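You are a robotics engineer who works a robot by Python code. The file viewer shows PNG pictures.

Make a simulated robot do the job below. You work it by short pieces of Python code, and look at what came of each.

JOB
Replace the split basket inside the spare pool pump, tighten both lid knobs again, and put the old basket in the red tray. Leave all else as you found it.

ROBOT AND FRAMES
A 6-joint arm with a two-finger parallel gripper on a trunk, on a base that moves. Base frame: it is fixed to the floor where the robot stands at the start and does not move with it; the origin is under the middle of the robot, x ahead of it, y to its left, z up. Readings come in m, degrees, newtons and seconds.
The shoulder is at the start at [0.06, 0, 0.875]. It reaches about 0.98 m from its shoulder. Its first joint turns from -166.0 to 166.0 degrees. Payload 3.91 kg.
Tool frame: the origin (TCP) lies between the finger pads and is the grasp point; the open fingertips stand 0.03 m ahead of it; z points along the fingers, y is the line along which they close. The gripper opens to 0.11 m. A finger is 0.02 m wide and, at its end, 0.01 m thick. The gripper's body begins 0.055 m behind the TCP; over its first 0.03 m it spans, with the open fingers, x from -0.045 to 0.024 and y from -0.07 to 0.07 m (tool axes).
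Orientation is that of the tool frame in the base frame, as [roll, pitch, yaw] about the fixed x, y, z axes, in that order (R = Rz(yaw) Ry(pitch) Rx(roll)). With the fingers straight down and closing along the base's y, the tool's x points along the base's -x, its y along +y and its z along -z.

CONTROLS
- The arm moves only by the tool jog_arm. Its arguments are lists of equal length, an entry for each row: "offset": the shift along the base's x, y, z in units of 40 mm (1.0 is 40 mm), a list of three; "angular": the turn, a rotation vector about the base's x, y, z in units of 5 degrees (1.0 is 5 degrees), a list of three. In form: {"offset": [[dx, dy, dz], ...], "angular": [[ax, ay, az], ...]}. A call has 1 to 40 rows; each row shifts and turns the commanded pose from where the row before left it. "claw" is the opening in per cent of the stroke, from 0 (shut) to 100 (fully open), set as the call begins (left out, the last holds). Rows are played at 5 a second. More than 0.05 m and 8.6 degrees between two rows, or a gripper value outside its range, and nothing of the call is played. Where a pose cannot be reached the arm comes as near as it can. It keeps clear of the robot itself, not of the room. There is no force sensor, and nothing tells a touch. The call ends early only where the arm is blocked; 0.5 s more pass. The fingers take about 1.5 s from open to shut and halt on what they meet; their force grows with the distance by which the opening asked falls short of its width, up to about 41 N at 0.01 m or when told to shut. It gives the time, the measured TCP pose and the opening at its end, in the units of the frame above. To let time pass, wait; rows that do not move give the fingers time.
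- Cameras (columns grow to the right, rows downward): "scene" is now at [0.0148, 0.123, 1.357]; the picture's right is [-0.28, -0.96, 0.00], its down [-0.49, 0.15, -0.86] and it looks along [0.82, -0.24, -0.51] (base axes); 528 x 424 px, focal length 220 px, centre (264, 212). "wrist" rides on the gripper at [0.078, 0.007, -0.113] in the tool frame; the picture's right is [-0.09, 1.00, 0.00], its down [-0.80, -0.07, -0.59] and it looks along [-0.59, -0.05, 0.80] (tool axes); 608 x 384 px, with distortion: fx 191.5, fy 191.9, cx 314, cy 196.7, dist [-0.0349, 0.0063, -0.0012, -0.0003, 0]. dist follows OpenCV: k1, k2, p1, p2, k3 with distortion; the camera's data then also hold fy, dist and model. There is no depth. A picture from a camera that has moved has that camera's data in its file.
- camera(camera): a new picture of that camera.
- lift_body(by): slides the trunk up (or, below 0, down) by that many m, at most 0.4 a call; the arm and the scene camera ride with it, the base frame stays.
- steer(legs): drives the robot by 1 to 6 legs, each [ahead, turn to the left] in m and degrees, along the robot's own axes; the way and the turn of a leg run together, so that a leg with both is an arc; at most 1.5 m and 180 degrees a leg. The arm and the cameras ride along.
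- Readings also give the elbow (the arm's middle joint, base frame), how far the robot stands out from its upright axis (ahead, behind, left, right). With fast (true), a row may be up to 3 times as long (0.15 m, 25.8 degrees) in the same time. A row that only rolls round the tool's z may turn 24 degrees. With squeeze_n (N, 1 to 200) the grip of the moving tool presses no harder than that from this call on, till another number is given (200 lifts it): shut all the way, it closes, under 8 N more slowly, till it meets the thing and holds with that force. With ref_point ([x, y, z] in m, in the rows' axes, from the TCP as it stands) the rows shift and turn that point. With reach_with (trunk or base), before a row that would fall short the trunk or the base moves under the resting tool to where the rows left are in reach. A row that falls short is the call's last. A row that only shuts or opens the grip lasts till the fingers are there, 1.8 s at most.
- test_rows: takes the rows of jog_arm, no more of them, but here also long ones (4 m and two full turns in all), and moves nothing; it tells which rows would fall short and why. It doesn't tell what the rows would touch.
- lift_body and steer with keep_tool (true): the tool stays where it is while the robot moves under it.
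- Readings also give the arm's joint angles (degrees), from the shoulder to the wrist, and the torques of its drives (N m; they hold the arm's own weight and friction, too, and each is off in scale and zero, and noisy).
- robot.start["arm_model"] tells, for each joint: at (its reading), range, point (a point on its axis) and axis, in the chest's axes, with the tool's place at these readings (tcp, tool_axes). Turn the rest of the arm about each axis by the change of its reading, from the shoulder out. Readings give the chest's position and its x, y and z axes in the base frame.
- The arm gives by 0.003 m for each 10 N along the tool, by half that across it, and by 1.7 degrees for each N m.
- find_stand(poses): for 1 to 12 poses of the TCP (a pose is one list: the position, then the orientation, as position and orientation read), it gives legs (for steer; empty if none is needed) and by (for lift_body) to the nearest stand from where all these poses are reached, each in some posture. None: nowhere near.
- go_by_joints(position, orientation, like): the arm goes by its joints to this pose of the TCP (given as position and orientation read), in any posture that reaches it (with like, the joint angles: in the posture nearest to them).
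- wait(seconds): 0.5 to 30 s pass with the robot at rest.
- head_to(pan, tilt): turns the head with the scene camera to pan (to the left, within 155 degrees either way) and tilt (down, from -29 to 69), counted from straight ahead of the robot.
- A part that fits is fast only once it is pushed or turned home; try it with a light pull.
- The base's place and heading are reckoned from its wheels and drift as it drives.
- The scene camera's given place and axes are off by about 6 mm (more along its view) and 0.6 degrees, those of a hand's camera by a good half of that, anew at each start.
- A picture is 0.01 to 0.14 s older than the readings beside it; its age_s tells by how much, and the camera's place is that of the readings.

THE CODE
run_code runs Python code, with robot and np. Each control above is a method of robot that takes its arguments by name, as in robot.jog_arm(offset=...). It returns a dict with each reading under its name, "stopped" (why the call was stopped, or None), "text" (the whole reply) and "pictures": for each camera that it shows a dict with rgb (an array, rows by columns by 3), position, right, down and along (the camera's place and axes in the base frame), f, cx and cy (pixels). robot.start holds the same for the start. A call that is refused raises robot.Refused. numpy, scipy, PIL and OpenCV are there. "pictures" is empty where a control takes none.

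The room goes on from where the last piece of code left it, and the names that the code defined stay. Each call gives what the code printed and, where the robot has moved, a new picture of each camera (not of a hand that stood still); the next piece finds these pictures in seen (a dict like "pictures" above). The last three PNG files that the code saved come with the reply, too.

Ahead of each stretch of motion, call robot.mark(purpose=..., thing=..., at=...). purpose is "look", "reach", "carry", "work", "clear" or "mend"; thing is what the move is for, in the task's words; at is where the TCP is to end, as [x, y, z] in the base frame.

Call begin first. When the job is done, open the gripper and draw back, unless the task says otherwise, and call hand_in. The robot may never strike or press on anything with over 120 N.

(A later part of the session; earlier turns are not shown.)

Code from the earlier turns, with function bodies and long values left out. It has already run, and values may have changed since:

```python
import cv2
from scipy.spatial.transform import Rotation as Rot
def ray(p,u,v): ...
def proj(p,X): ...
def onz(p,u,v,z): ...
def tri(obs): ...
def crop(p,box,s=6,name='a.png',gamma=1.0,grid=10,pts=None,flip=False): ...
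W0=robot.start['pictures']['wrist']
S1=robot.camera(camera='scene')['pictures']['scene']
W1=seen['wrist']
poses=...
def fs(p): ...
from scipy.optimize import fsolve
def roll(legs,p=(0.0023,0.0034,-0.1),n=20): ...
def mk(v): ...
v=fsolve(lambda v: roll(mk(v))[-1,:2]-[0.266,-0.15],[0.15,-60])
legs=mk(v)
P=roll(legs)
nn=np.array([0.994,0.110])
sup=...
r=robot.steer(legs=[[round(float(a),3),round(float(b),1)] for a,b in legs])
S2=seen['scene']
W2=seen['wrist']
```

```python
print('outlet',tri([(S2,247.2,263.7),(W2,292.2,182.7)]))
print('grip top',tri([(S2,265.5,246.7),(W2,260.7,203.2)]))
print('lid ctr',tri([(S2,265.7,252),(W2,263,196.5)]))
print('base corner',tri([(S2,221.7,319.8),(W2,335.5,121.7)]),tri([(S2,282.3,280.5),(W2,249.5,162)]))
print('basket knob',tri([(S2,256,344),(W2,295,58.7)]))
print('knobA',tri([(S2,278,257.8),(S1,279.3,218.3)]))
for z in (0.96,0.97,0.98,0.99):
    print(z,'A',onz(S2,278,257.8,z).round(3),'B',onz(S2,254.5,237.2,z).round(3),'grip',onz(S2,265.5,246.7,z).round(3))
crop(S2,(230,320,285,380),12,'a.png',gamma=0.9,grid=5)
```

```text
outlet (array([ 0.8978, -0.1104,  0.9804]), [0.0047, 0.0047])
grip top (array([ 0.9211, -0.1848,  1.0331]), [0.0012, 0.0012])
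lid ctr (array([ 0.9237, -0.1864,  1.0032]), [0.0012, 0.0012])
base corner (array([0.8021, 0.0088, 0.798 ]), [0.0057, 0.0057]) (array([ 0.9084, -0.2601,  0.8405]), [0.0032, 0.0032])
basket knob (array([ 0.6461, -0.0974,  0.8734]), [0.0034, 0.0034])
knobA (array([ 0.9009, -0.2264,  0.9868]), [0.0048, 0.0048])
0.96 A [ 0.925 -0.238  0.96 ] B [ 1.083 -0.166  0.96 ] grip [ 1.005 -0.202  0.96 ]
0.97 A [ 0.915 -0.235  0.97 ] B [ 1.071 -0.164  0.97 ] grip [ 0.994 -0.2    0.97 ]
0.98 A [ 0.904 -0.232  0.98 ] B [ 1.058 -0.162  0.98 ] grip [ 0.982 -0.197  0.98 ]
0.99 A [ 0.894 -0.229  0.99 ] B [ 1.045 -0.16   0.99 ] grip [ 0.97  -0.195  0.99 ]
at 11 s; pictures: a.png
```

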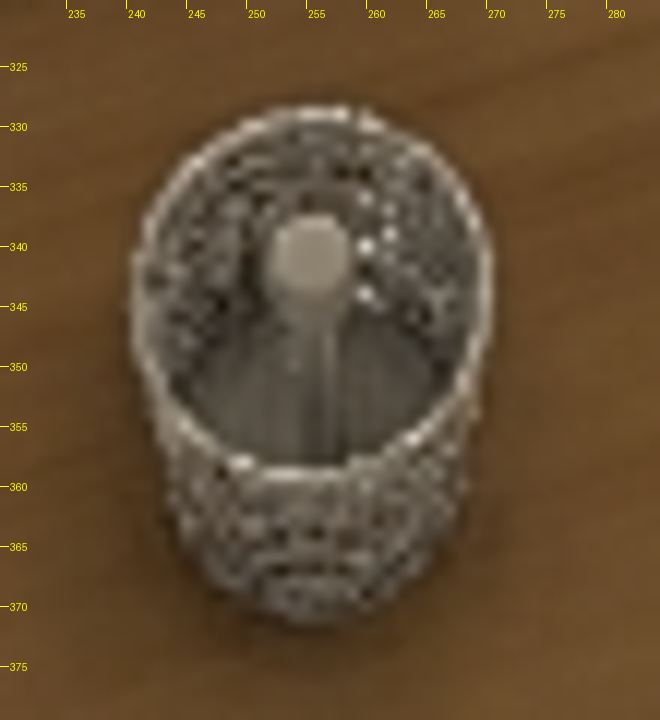

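```python
from scipy.spatial.transform import Slerp
state={'r':r}
def Rof(o): return Rot.from_euler('xyz',o,degrees=True)
def cur():
    r=state['r']; return np.array(r['position']),Rof(r['orientation'])
def down(yaw): return Rof([180,0,180+yaw])   # yaw: direction of tool -x
def mkrows(wps,step=0.03,ang=7.0,start=None,ease=True):
    p0,R0=start if start else cur()
    Ps=[p0]+[np.array(w[0],float) for w in wps]; Rs=[R0]
    for w in wps: Rs.append(w[1] if w[1] is not None else Rs[-1])
    c=[max(np.linalg.norm(Ps[i+1]-Ps[i])/(wps[i][2] if len(wps[i])>2 else step),np.degrees((Rs[i+1]*Rs[i].inv()).magnitude())/ang,1e-6) for i in range(len(wps))]
    T=np.concatenate([[0],np.cumsum(c)])
    n=int(np.ceil(T[-1]))+(2 if ease and T[-1]>2 else 0); n=max(n,1)
    w=np.ones(n)
    if ease and n>=5: w[0]=w[-1]=0.35; w[1]=w[-2]=0.7
    s=np.concatenate([[0],np.cumsum(w)])/w.sum()*T[-1]; s=np.clip(s,0,T[-1])
    P=np.stack([np.interp(s,T,[p[k] for p in Ps]) for k in range(3)],1)
    RR=Slerp(T,Rot.concatenate(Rs))(s)
    off=(np.diff(P,axis=0)/0.04).round(5).tolist()
    an=[(np.degrees((RR[i+1]*RR[i].inv()).as_rotvec())/5).round(5).tolist() for i in range(n)]
    return off,an
def show(r):
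    print({k:r.get(k) for k in('clock','position','orientation','finger_gap','joint angles','joint torques','stopped')})
def jog(off,an,**k):
    r=robot.jog_arm(offset=off,angular=an,**k); state['r']=r; show(r); return r
def go(wps,step=0.03,ang=7.0,**k):
    off,an=mkrows(wps,step,ang); return jog(off,an,**k)
def test(wps,**k):
    off,an=mkrows(wps,**k); print(len(off),robot.test_rows(offset=off,angular=an)['text'])
def snap(c='wrist'): return robot.camera(camera=c)['pictures'][c]
robot.mark(purpose='reach',thing='near lid knob',at=[0.855,-0.25,1.11])
r=go([([0.855,-0.25,1.11],down(24))])
W3=snap();S3=snap('scene')
crop(W3,(220,90,400,230),7,'a.png',gamma=0.6,grid=10)
```

```text
{'clock': 14.4, 'position': [0.8545, -0.2503, 1.1107], 'orientation': [180.0, 0.0, -156.0], 'finger_gap': 0.1101, 'joint angles': [14.2, 24.6, 0.0, 94.1, 0.0, 61.3, -33.5], 'joint torques': [-0.31, -17.62, 0.13, -8.29, -0.04, -0.04, 0.03], 'stopped': None}
at 14 s; pictures: scene, wrist, a.png
```

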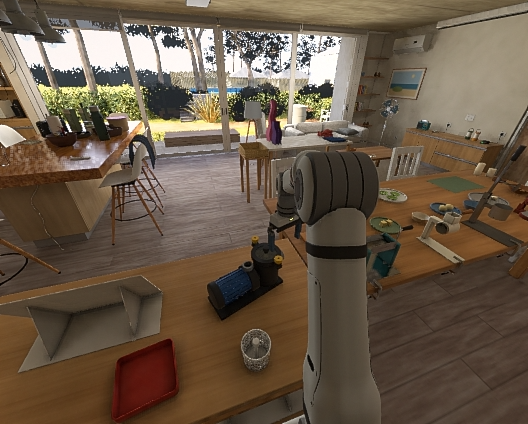

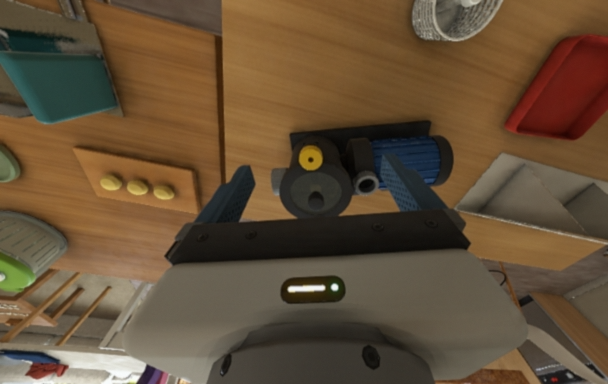

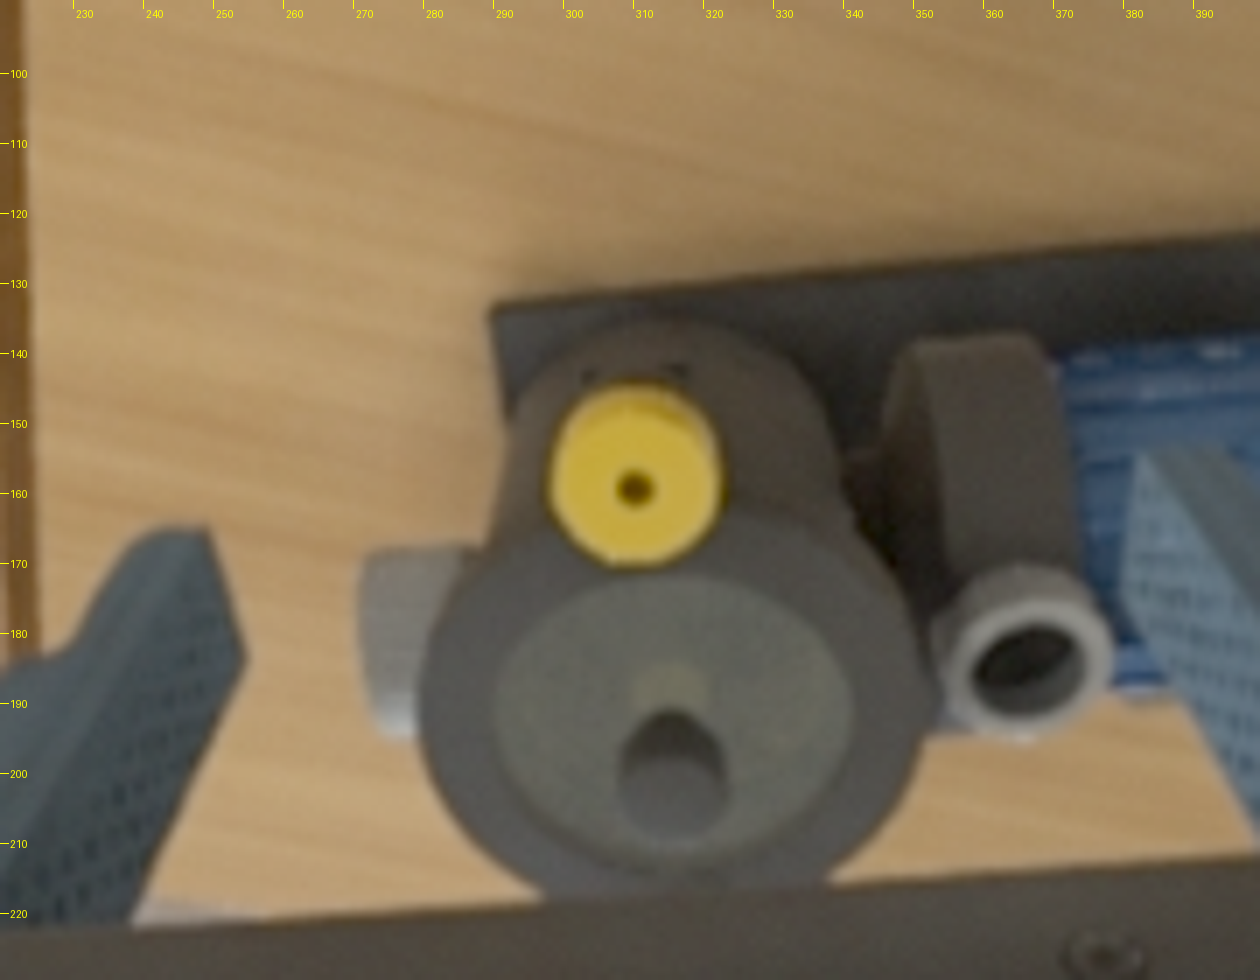

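```python
print('knobA',tri([(S2,278,257.8),(W3,310.2,159.3)]))
print('grip top',tri([(S2,265.5,246.7),(W3,316,203.5)]),tri([(W2,260.7,203.2),(W3,316,203.5)]))
print('outlet',tri([(S2,247.2,263.7),(W3,366.5,185.2)]),tri([(W2,292.2,182.7),(W3,366.5,185.2)]))
print('base corner',tri([(S2,282.3,280),(W3,289.5,133.5)]),tri([(W2,249.5,162),(W3,289.5,133.5)]))
# average several still frames to lower the grain
def avg(c,n=6):
    ps=[snap(c) for i in range(n)]
    p=dict(ps[0]); p['rgb']=np.mean([q['rgb'].astype(float) for q in ps],0).round().astype(np.uint8); return p
W3=avg('wrist');S3=avg('scene')
crop(S3,(245,230,295,285),20,'a.png',gamma=0.45,grid=5)
crop(W3,(275,125,355,220),12,'b.png',gamma=0.5,grid=5)
crop(S1,(250,200,290,245),20,'c.png',gamma=0.5,grid=5)
```

```text
knobA (array([ 0.8989, -0.2375,  0.9783]), [0.0077, 0.0077])
grip top (array([ 0.979 , -0.2024,  0.9724]), [0.009, 0.009]) (array([ 0.9697, -0.2083,  0.9723]), [0.0002, 0.0002])
outlet (array([ 0.9395, -0.1153,  0.9281]), [0.0087, 0.0087]) (array([ 0.9315, -0.1225,  0.9283]), [0.0001, 0.0001])
base corner (array([ 0.9327, -0.2751,  0.8067]), [0.0092, 0.0092]) (array([ 0.9347, -0.2832,  0.7886]), [0.0005, 0.0005])
at 14 s; pictures: a.png, b.png, c.png
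```

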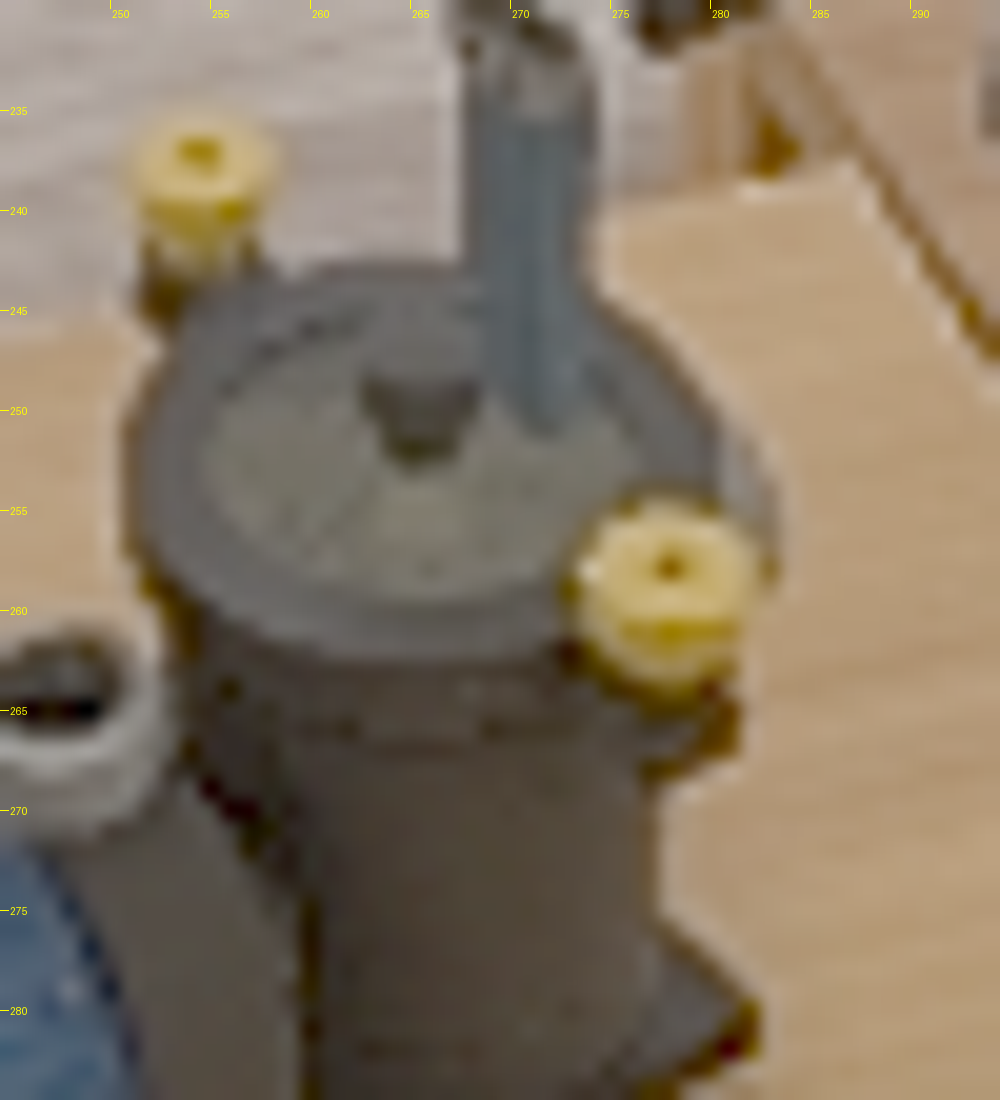

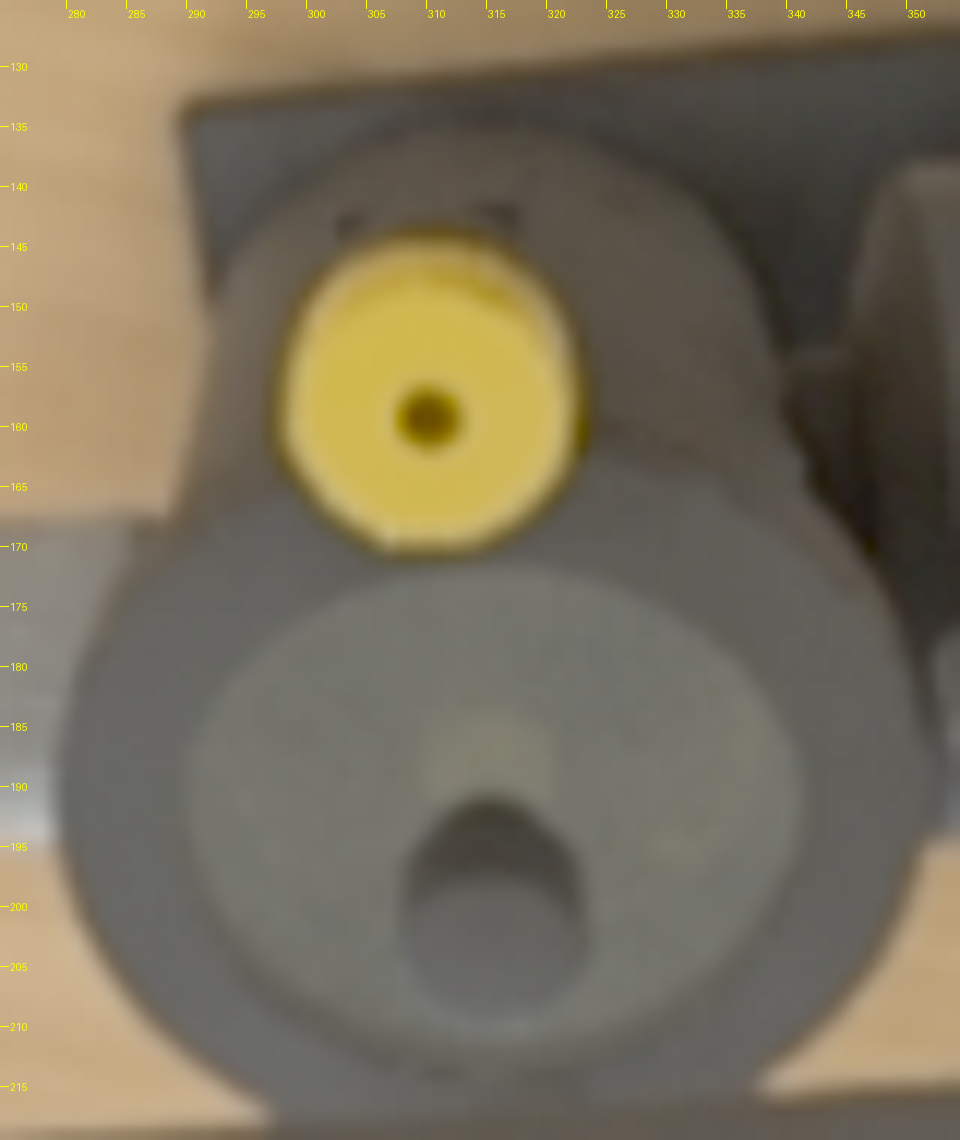

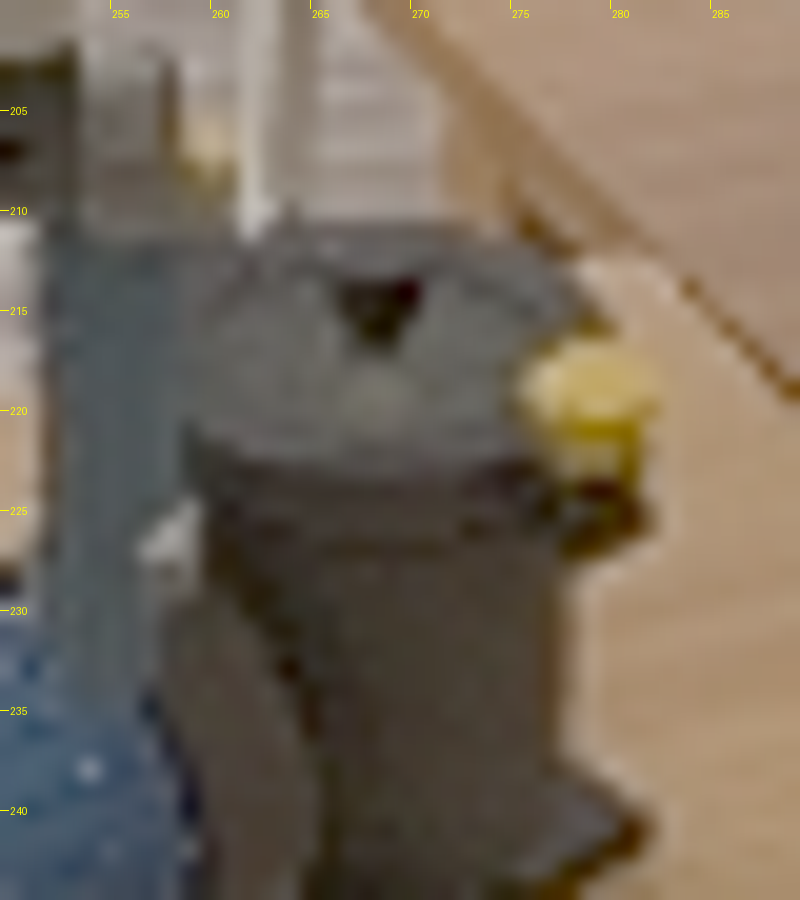

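```python
print(onz(W3,310.2,159.3,0.975))
robot.mark(purpose='reach',thing='near lid knob',at=[0.88,-0.205,1.035])
r=go([([0.88,-0.205,1.035],down(-66))],ang=8)
W4=avg('wrist');S4=avg('scene')
crop(W4,(230,110,430,230),7,'a.png',gamma=0.55,grid=10)
```

```text
[ 0.89481919 -0.24312671  0.975     ]
{'clock': 17.6, 'position': [0.8798, -0.203, 1.0332], 'orientation': [-179.9, 0.0, 113.7], 'finger_gap': 0.1101, 'joint angles': [9.2, 32.1, 0.0, 94.9, -0.2, 52.9, 61.8], 'joint torques': [-0.41, -18.8, 0.12, -8.2, 0.01, 0.11, -0.01], 'stopped': None}
at 18 s; pictures: scene, wrist, a.png
```

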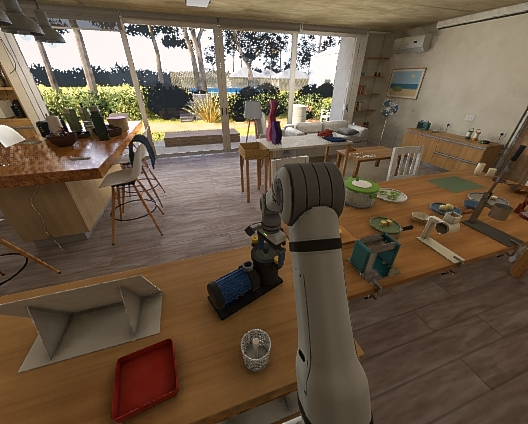

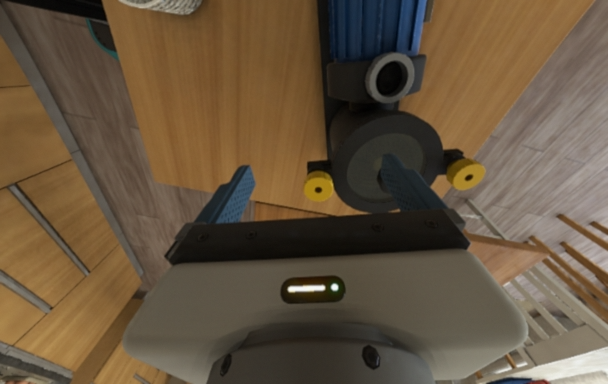

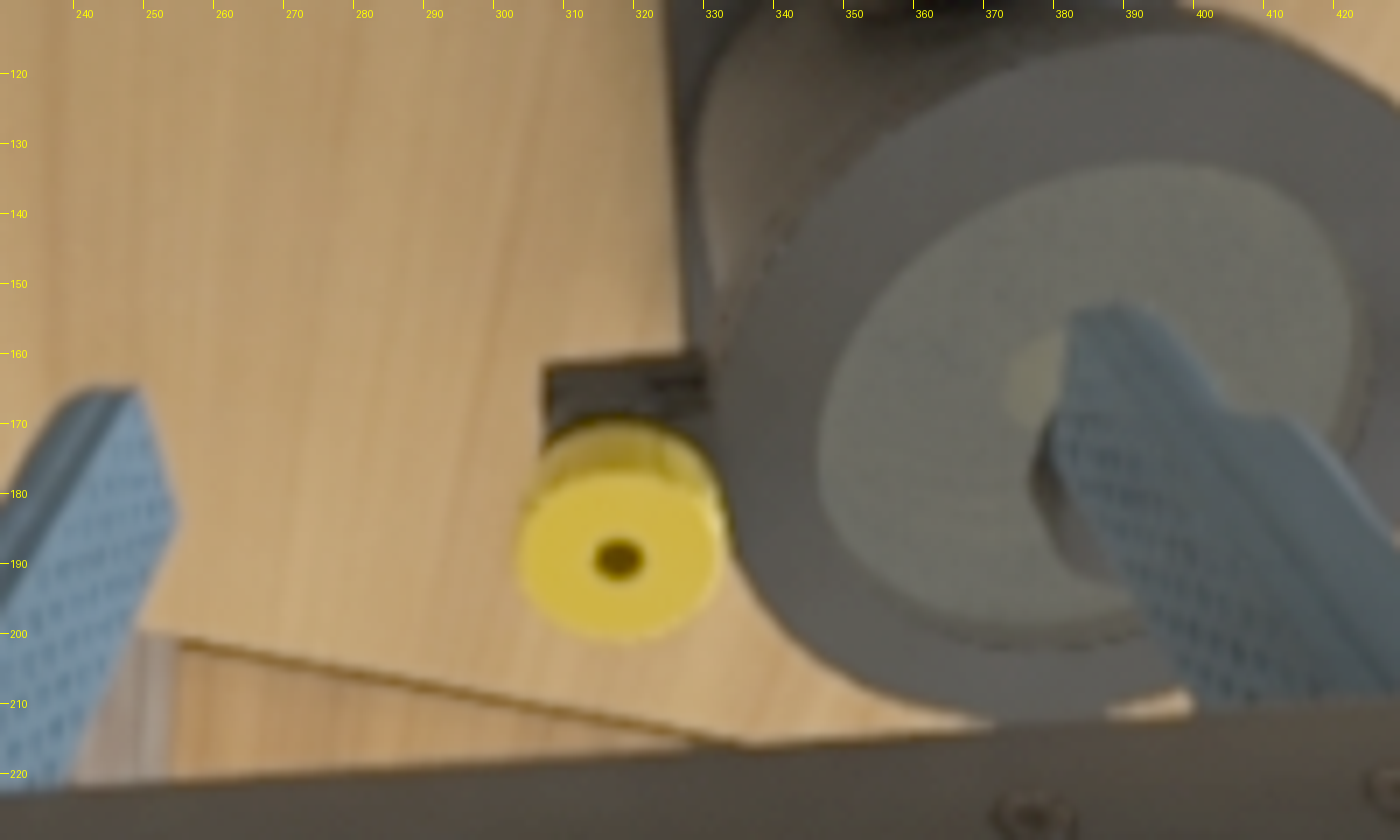

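```python
crop(W4,(420,130,500,200),16,'a.png',gamma=0.45,grid=5)
crop(W4,(290,150,350,210),16,'b.png',gamma=0.45,grid=5)
crop(W4,(290,20,510,230),6,'c.png',gamma=0.5,grid=10)
print(tri([(W3,310.2,159.3),(W4,318,189.4)]))
```

```text
(array([ 0.8976, -0.2424,  0.9695]), [0.0002, 0.0002])
at 18 s; pictures: a.png, b.png, c.png
```

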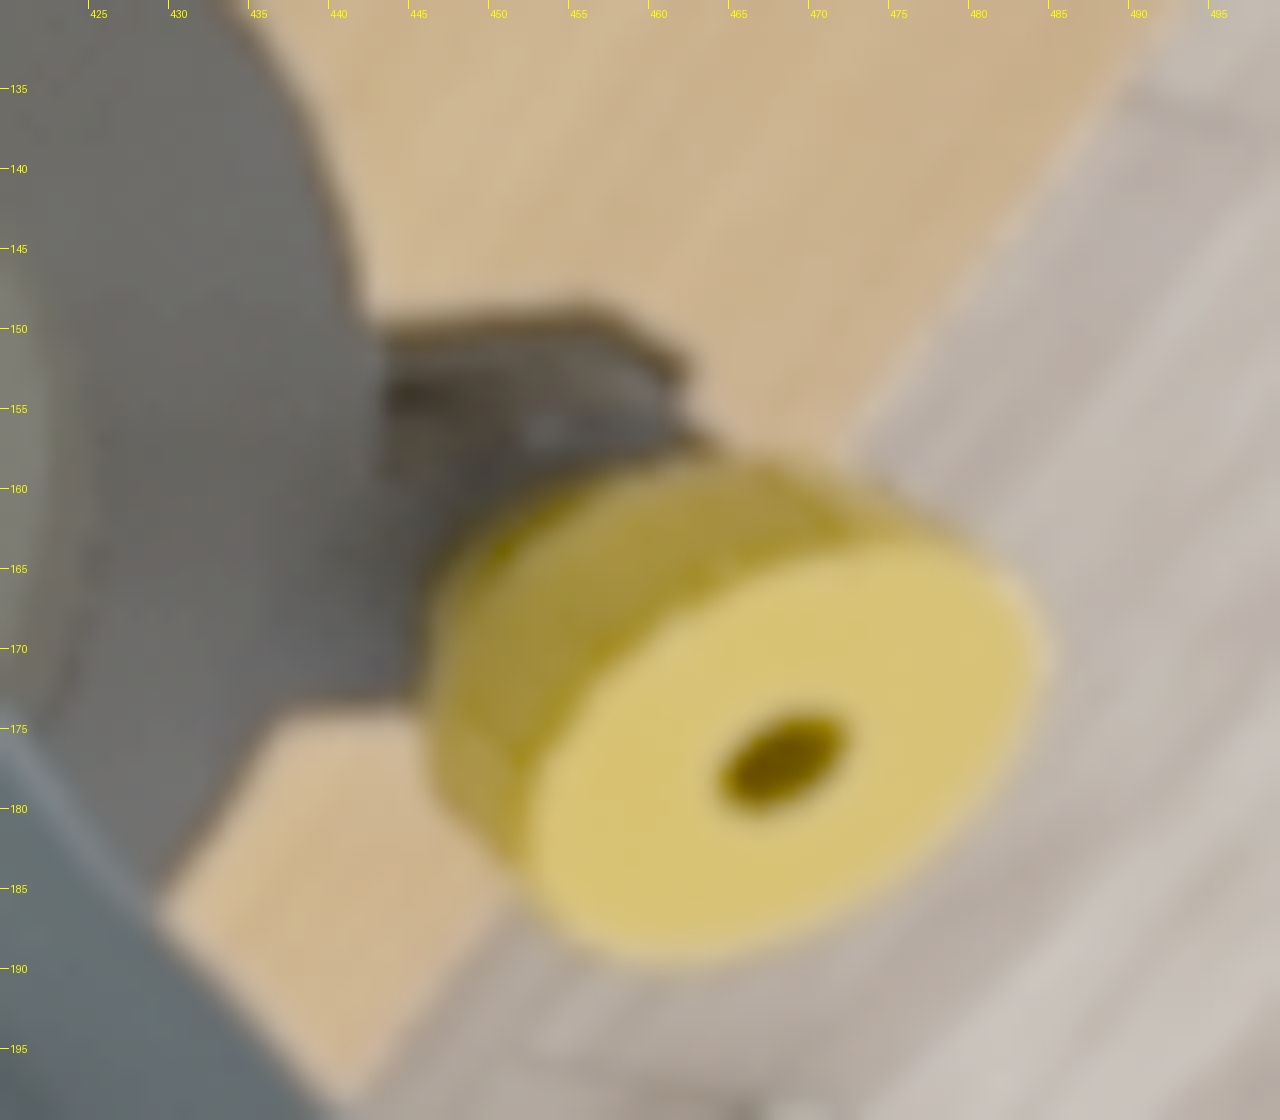

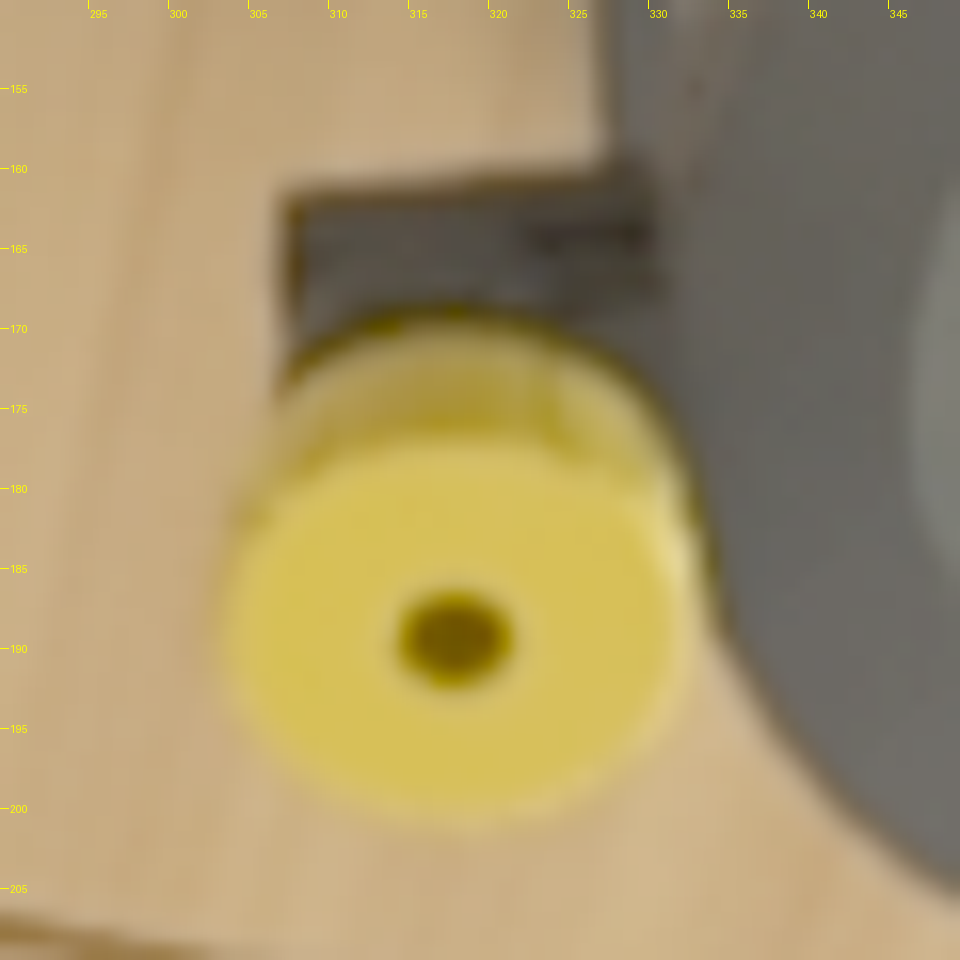

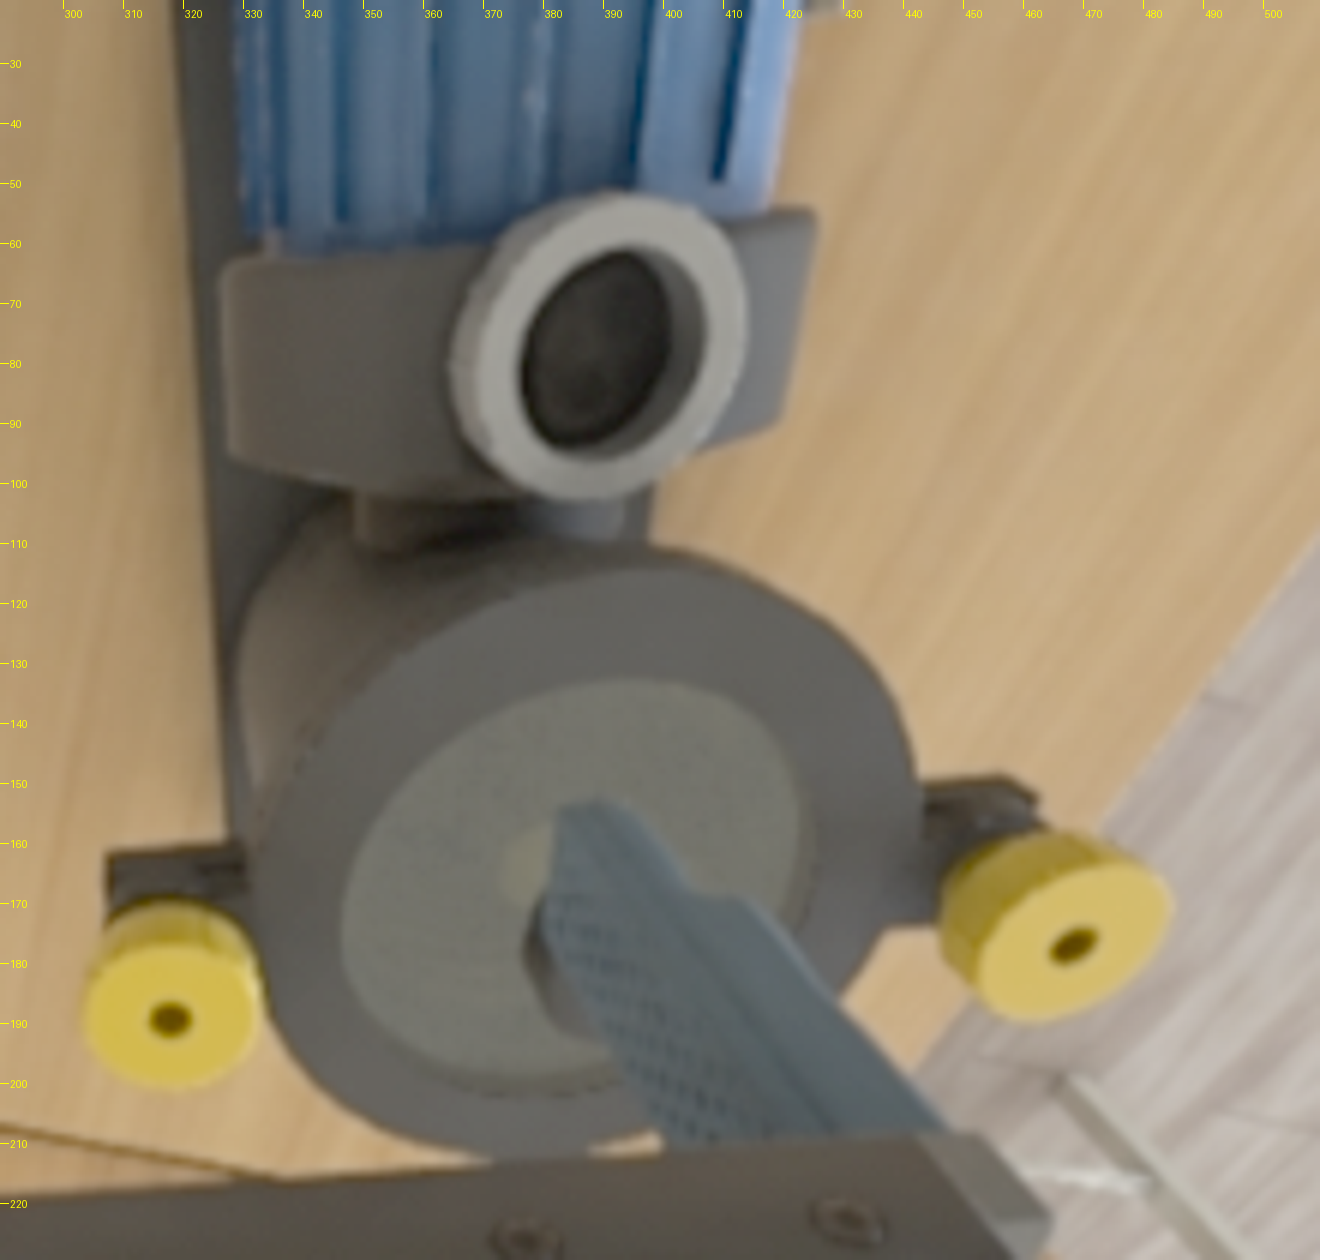

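```python
poseW={}
robot.mark(purpose='reach',thing='near lid knob',at=[0.8976,-0.2424,1.02])
r=go([([0.8976,-0.2424,1.02],down(-168))],ang=8,claw=55)
W5=avg('wrist');r5=r
crop(W5,(220,40,400,220),7,'a.png',gamma=0.55,grid=10)
```

```text
{'clock': 20.9, 'position': [0.8984, -0.2437, 1.0213], 'orientation': [-179.8, -0.1, 12.2], 'finger_gap': 0.0609, 'joint angles': [13.1, 35.9, 0.0, 90.3, 0.2, 53.7, 159.3], 'joint torques': [-0.77, -19.98, -0.03, -8.56, 0.11, -0.04, 0.0], 'stopped': None}
at 21 s; pictures: scene, wrist, a.png
```

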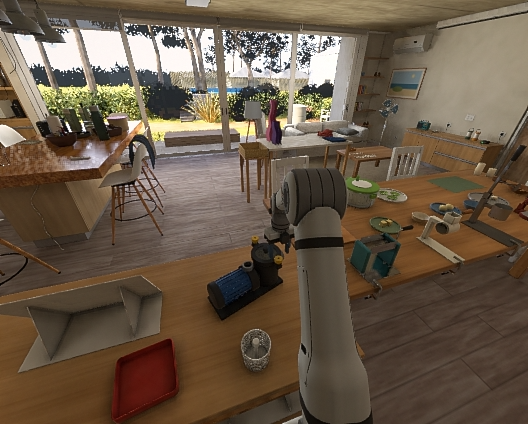

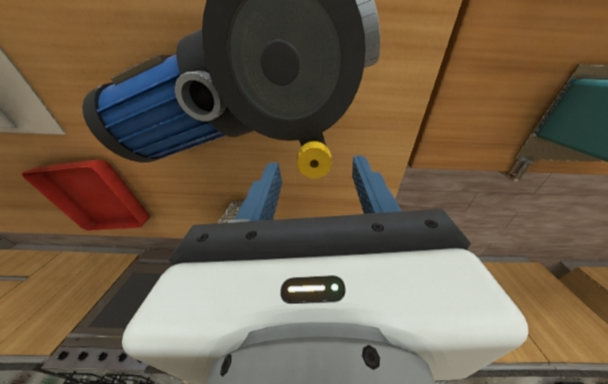

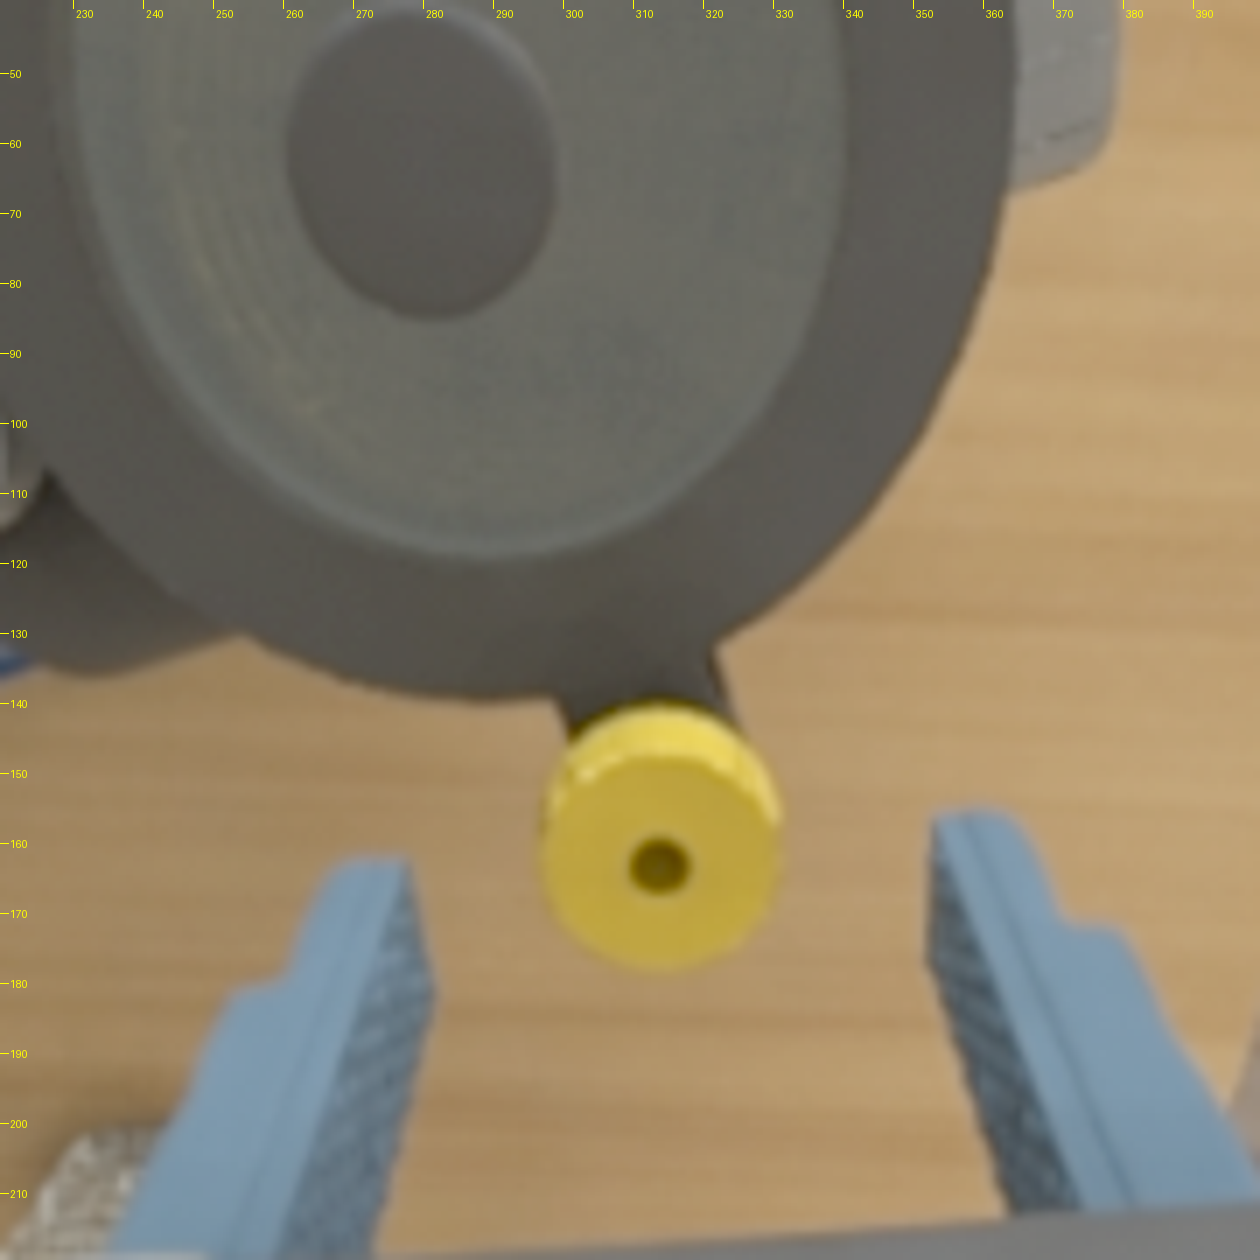

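```python
from scipy.optimize import least_squares
from scipy.ndimage import map_coordinates, gaussian_filter
def corr(p,d):
    q=dict(p); M=np.stack([p['right'],p['down'],p['along']],1)
    U,_,Vt=np.linalg.svd(M); M=U@Vt
    q['position']=np.array(p['position'])+M@d[:3]
    M=M@Rot.from_rotvec(d[3:6]).as_matrix()
    q['right'],q['down'],q['along']=M[:,0],M[:,1],M[:,2]
    return q
def circ(c,th): return np.stack([c[0]+c[3]*np.cos(th),c[1]+c[3]*np.sin(th),np.full(len(th),c[2])],1)
def edges(p,c,a0=0,a1=360,n=36,w=3.0,minq=3):
    th=np.radians(np.linspace(a0,a1,n,endpoint=(a1-a0<360)))
    uv=proj(p,circ(c,th)); t=proj(p,circ(c,th+0.01))-uv; t/=np.linalg.norm(t,axis=1)[:,None]
    nr=np.stack([t[:,1],-t[:,0]],1); s=np.arange(-w,w+.01,0.1)
    img=gaussian_filter(p['rgb'].astype(float),(0.5,0.5,0)); out=[]
    for k in range(len(th)):
        if not(2<uv[k,0]<img.shape[1]-3 and 2<uv[k,1]<img.shape[0]-3): continue
        pr=np.zeros((len(s),3))
        for o in(-0.7,0,0.7):
            P=uv[k]+s[:,None]*nr[k]+o*t[k]
            pr+=np.stack([map_coordinates(img[...,ch],[P[:,1],P[:,0]],order=3,prefilter=False,mode='nearest') for ch in range(3)],1)/3
        g=np.linalg.norm(np.gradient(pr,0.1,axis=0),axis=1); i=g.argmax()
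        if 1<i<len(s)-2 and g[i]>minq: out.append(uv[k]+s[i]*nr[k])
    return np.array(out)
def rays(p,uv):
    uv=np.atleast_2d(np.array(uv,float))
    if 'dist' in p:
        K=np.array([[p['f'],0,p['cx']],[0,p['fy'],p['cy']],[0,0,1.]])
        xy=cv2.undistortPoints(uv[:,None,:],K,np.array(p['dist']))[:,0]
    else: xy=(uv-[p['cx'],p['cy']])/p['f']
    return np.array(p['along'])+xy[:,:1]*p['right']+xy[:,1:]*p['down']
def cres(p,c,uv):
    d=rays(p,uv); t=(c[2]-p['position'][2])/d[:,2]; X=p['position']+d*t[:,None]
    return (np.hypot(X[:,0]-c[0],X[:,1]-c[1])-c[3])/t*p['f']
def dot(p,u,v,rad=6):
    a=p['rgb'].astype(float)[...,:2].sum(2); Y,X=np.mgrid[:a.shape[0],:a.shape[1]]
    for i in range(3):
        m=np.hypot(X-u,Y-v)<rad; hi=np.percentile(a[m],85); lo=a[m].min()
        w=np.clip((hi-a)/(hi-lo)-0.15,0,0.6)*m; u,v=(w*X).sum()/w.sum(),(w*Y).sum()/w.sum()
    return u,v
dA=[(W3,)+dot(W3,310.2,159.3,5),(W4,)+dot(W4,318,189.4),(W5,)+dot(W5,313.8,163.2,7)]
print([d[1:] for d in dA],tri(dA))
p5,R5=np.array(r5['position']),Rof(r5['orientation'])
tips=np.array([[0.01,-0.0305,0.03],[0.01,0.0305,0.03],[-0.01,-0.0305,0.03],[-0.01,0.0305,0.03]])
print(proj(W5,p5+R5.apply(tips)))
Mc=np.stack([W5['right'],W5['down'],W5['along']],1)
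print(R5.inv().apply(W5['position']-p5),R5.inv().as_matrix()@Mc)
print('grip',tri([(W2,260.7,203.2),(W3,316,203.5),(W5,280,64)]))
th=np.radians(np.arange(0,360,6))
C={'lid':[0.9697,-0.2083,0.948,0.06],'win':[0.9697,-0.2083,0.948,0.042],'grip':[0.9697,-0.2083,0.972,0.013],'A':[0.8976,-0.2424,0.9695,0.0165],'out':[0.9315,-0.1225,0.928,0.021]}
def ov(p,box,s,name,Cs,gamma=0.55): crop(p,box,s,name,gamma=gamma,pts=np.concatenate([proj(p,circ(c,th)) for c in Cs]))
ov(W5,(160,0,400,200),5,'a.png',C.values());ov(W4,(290,40,500,220),6,'b.png',C.values());ov(W3,(260,130,400,225),8,'c.png',C.values())
```

```text
[(np.float64(310.3087802102163), np.float64(159.3951429336547)), (np.float64(317.9479455111625), np.float64(189.52961283713194)), (np.float64(313.80777812465567), np.float64(163.25437142664757))] (array([ 0.8967, -0.2426,  0.9713]), [0.0001, 0.0011, 0.0012])
[[276.06159237 163.47814055]
 [350.97487749 157.38824352]
 [280.69905175 184.03713508]
 [350.3984322  178.76302424]]
[ 0.07816964  0.00664553 -0.11208762] [[-8.80912021e-02 -8.01278918e-01 -5.91778893e-01]
 [ 9.96085071e-01 -7.11838972e-02 -5.18886172e-02]
 [-5.30732582e-04 -5.94054541e-01  8.04354402e-01]]
grip (array([ 0.9696, -0.209 ,  0.972 ]), [0.0008, 0.0007, 0.0014])
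at 21 s; pictures: a.png, b.png, c.png
```

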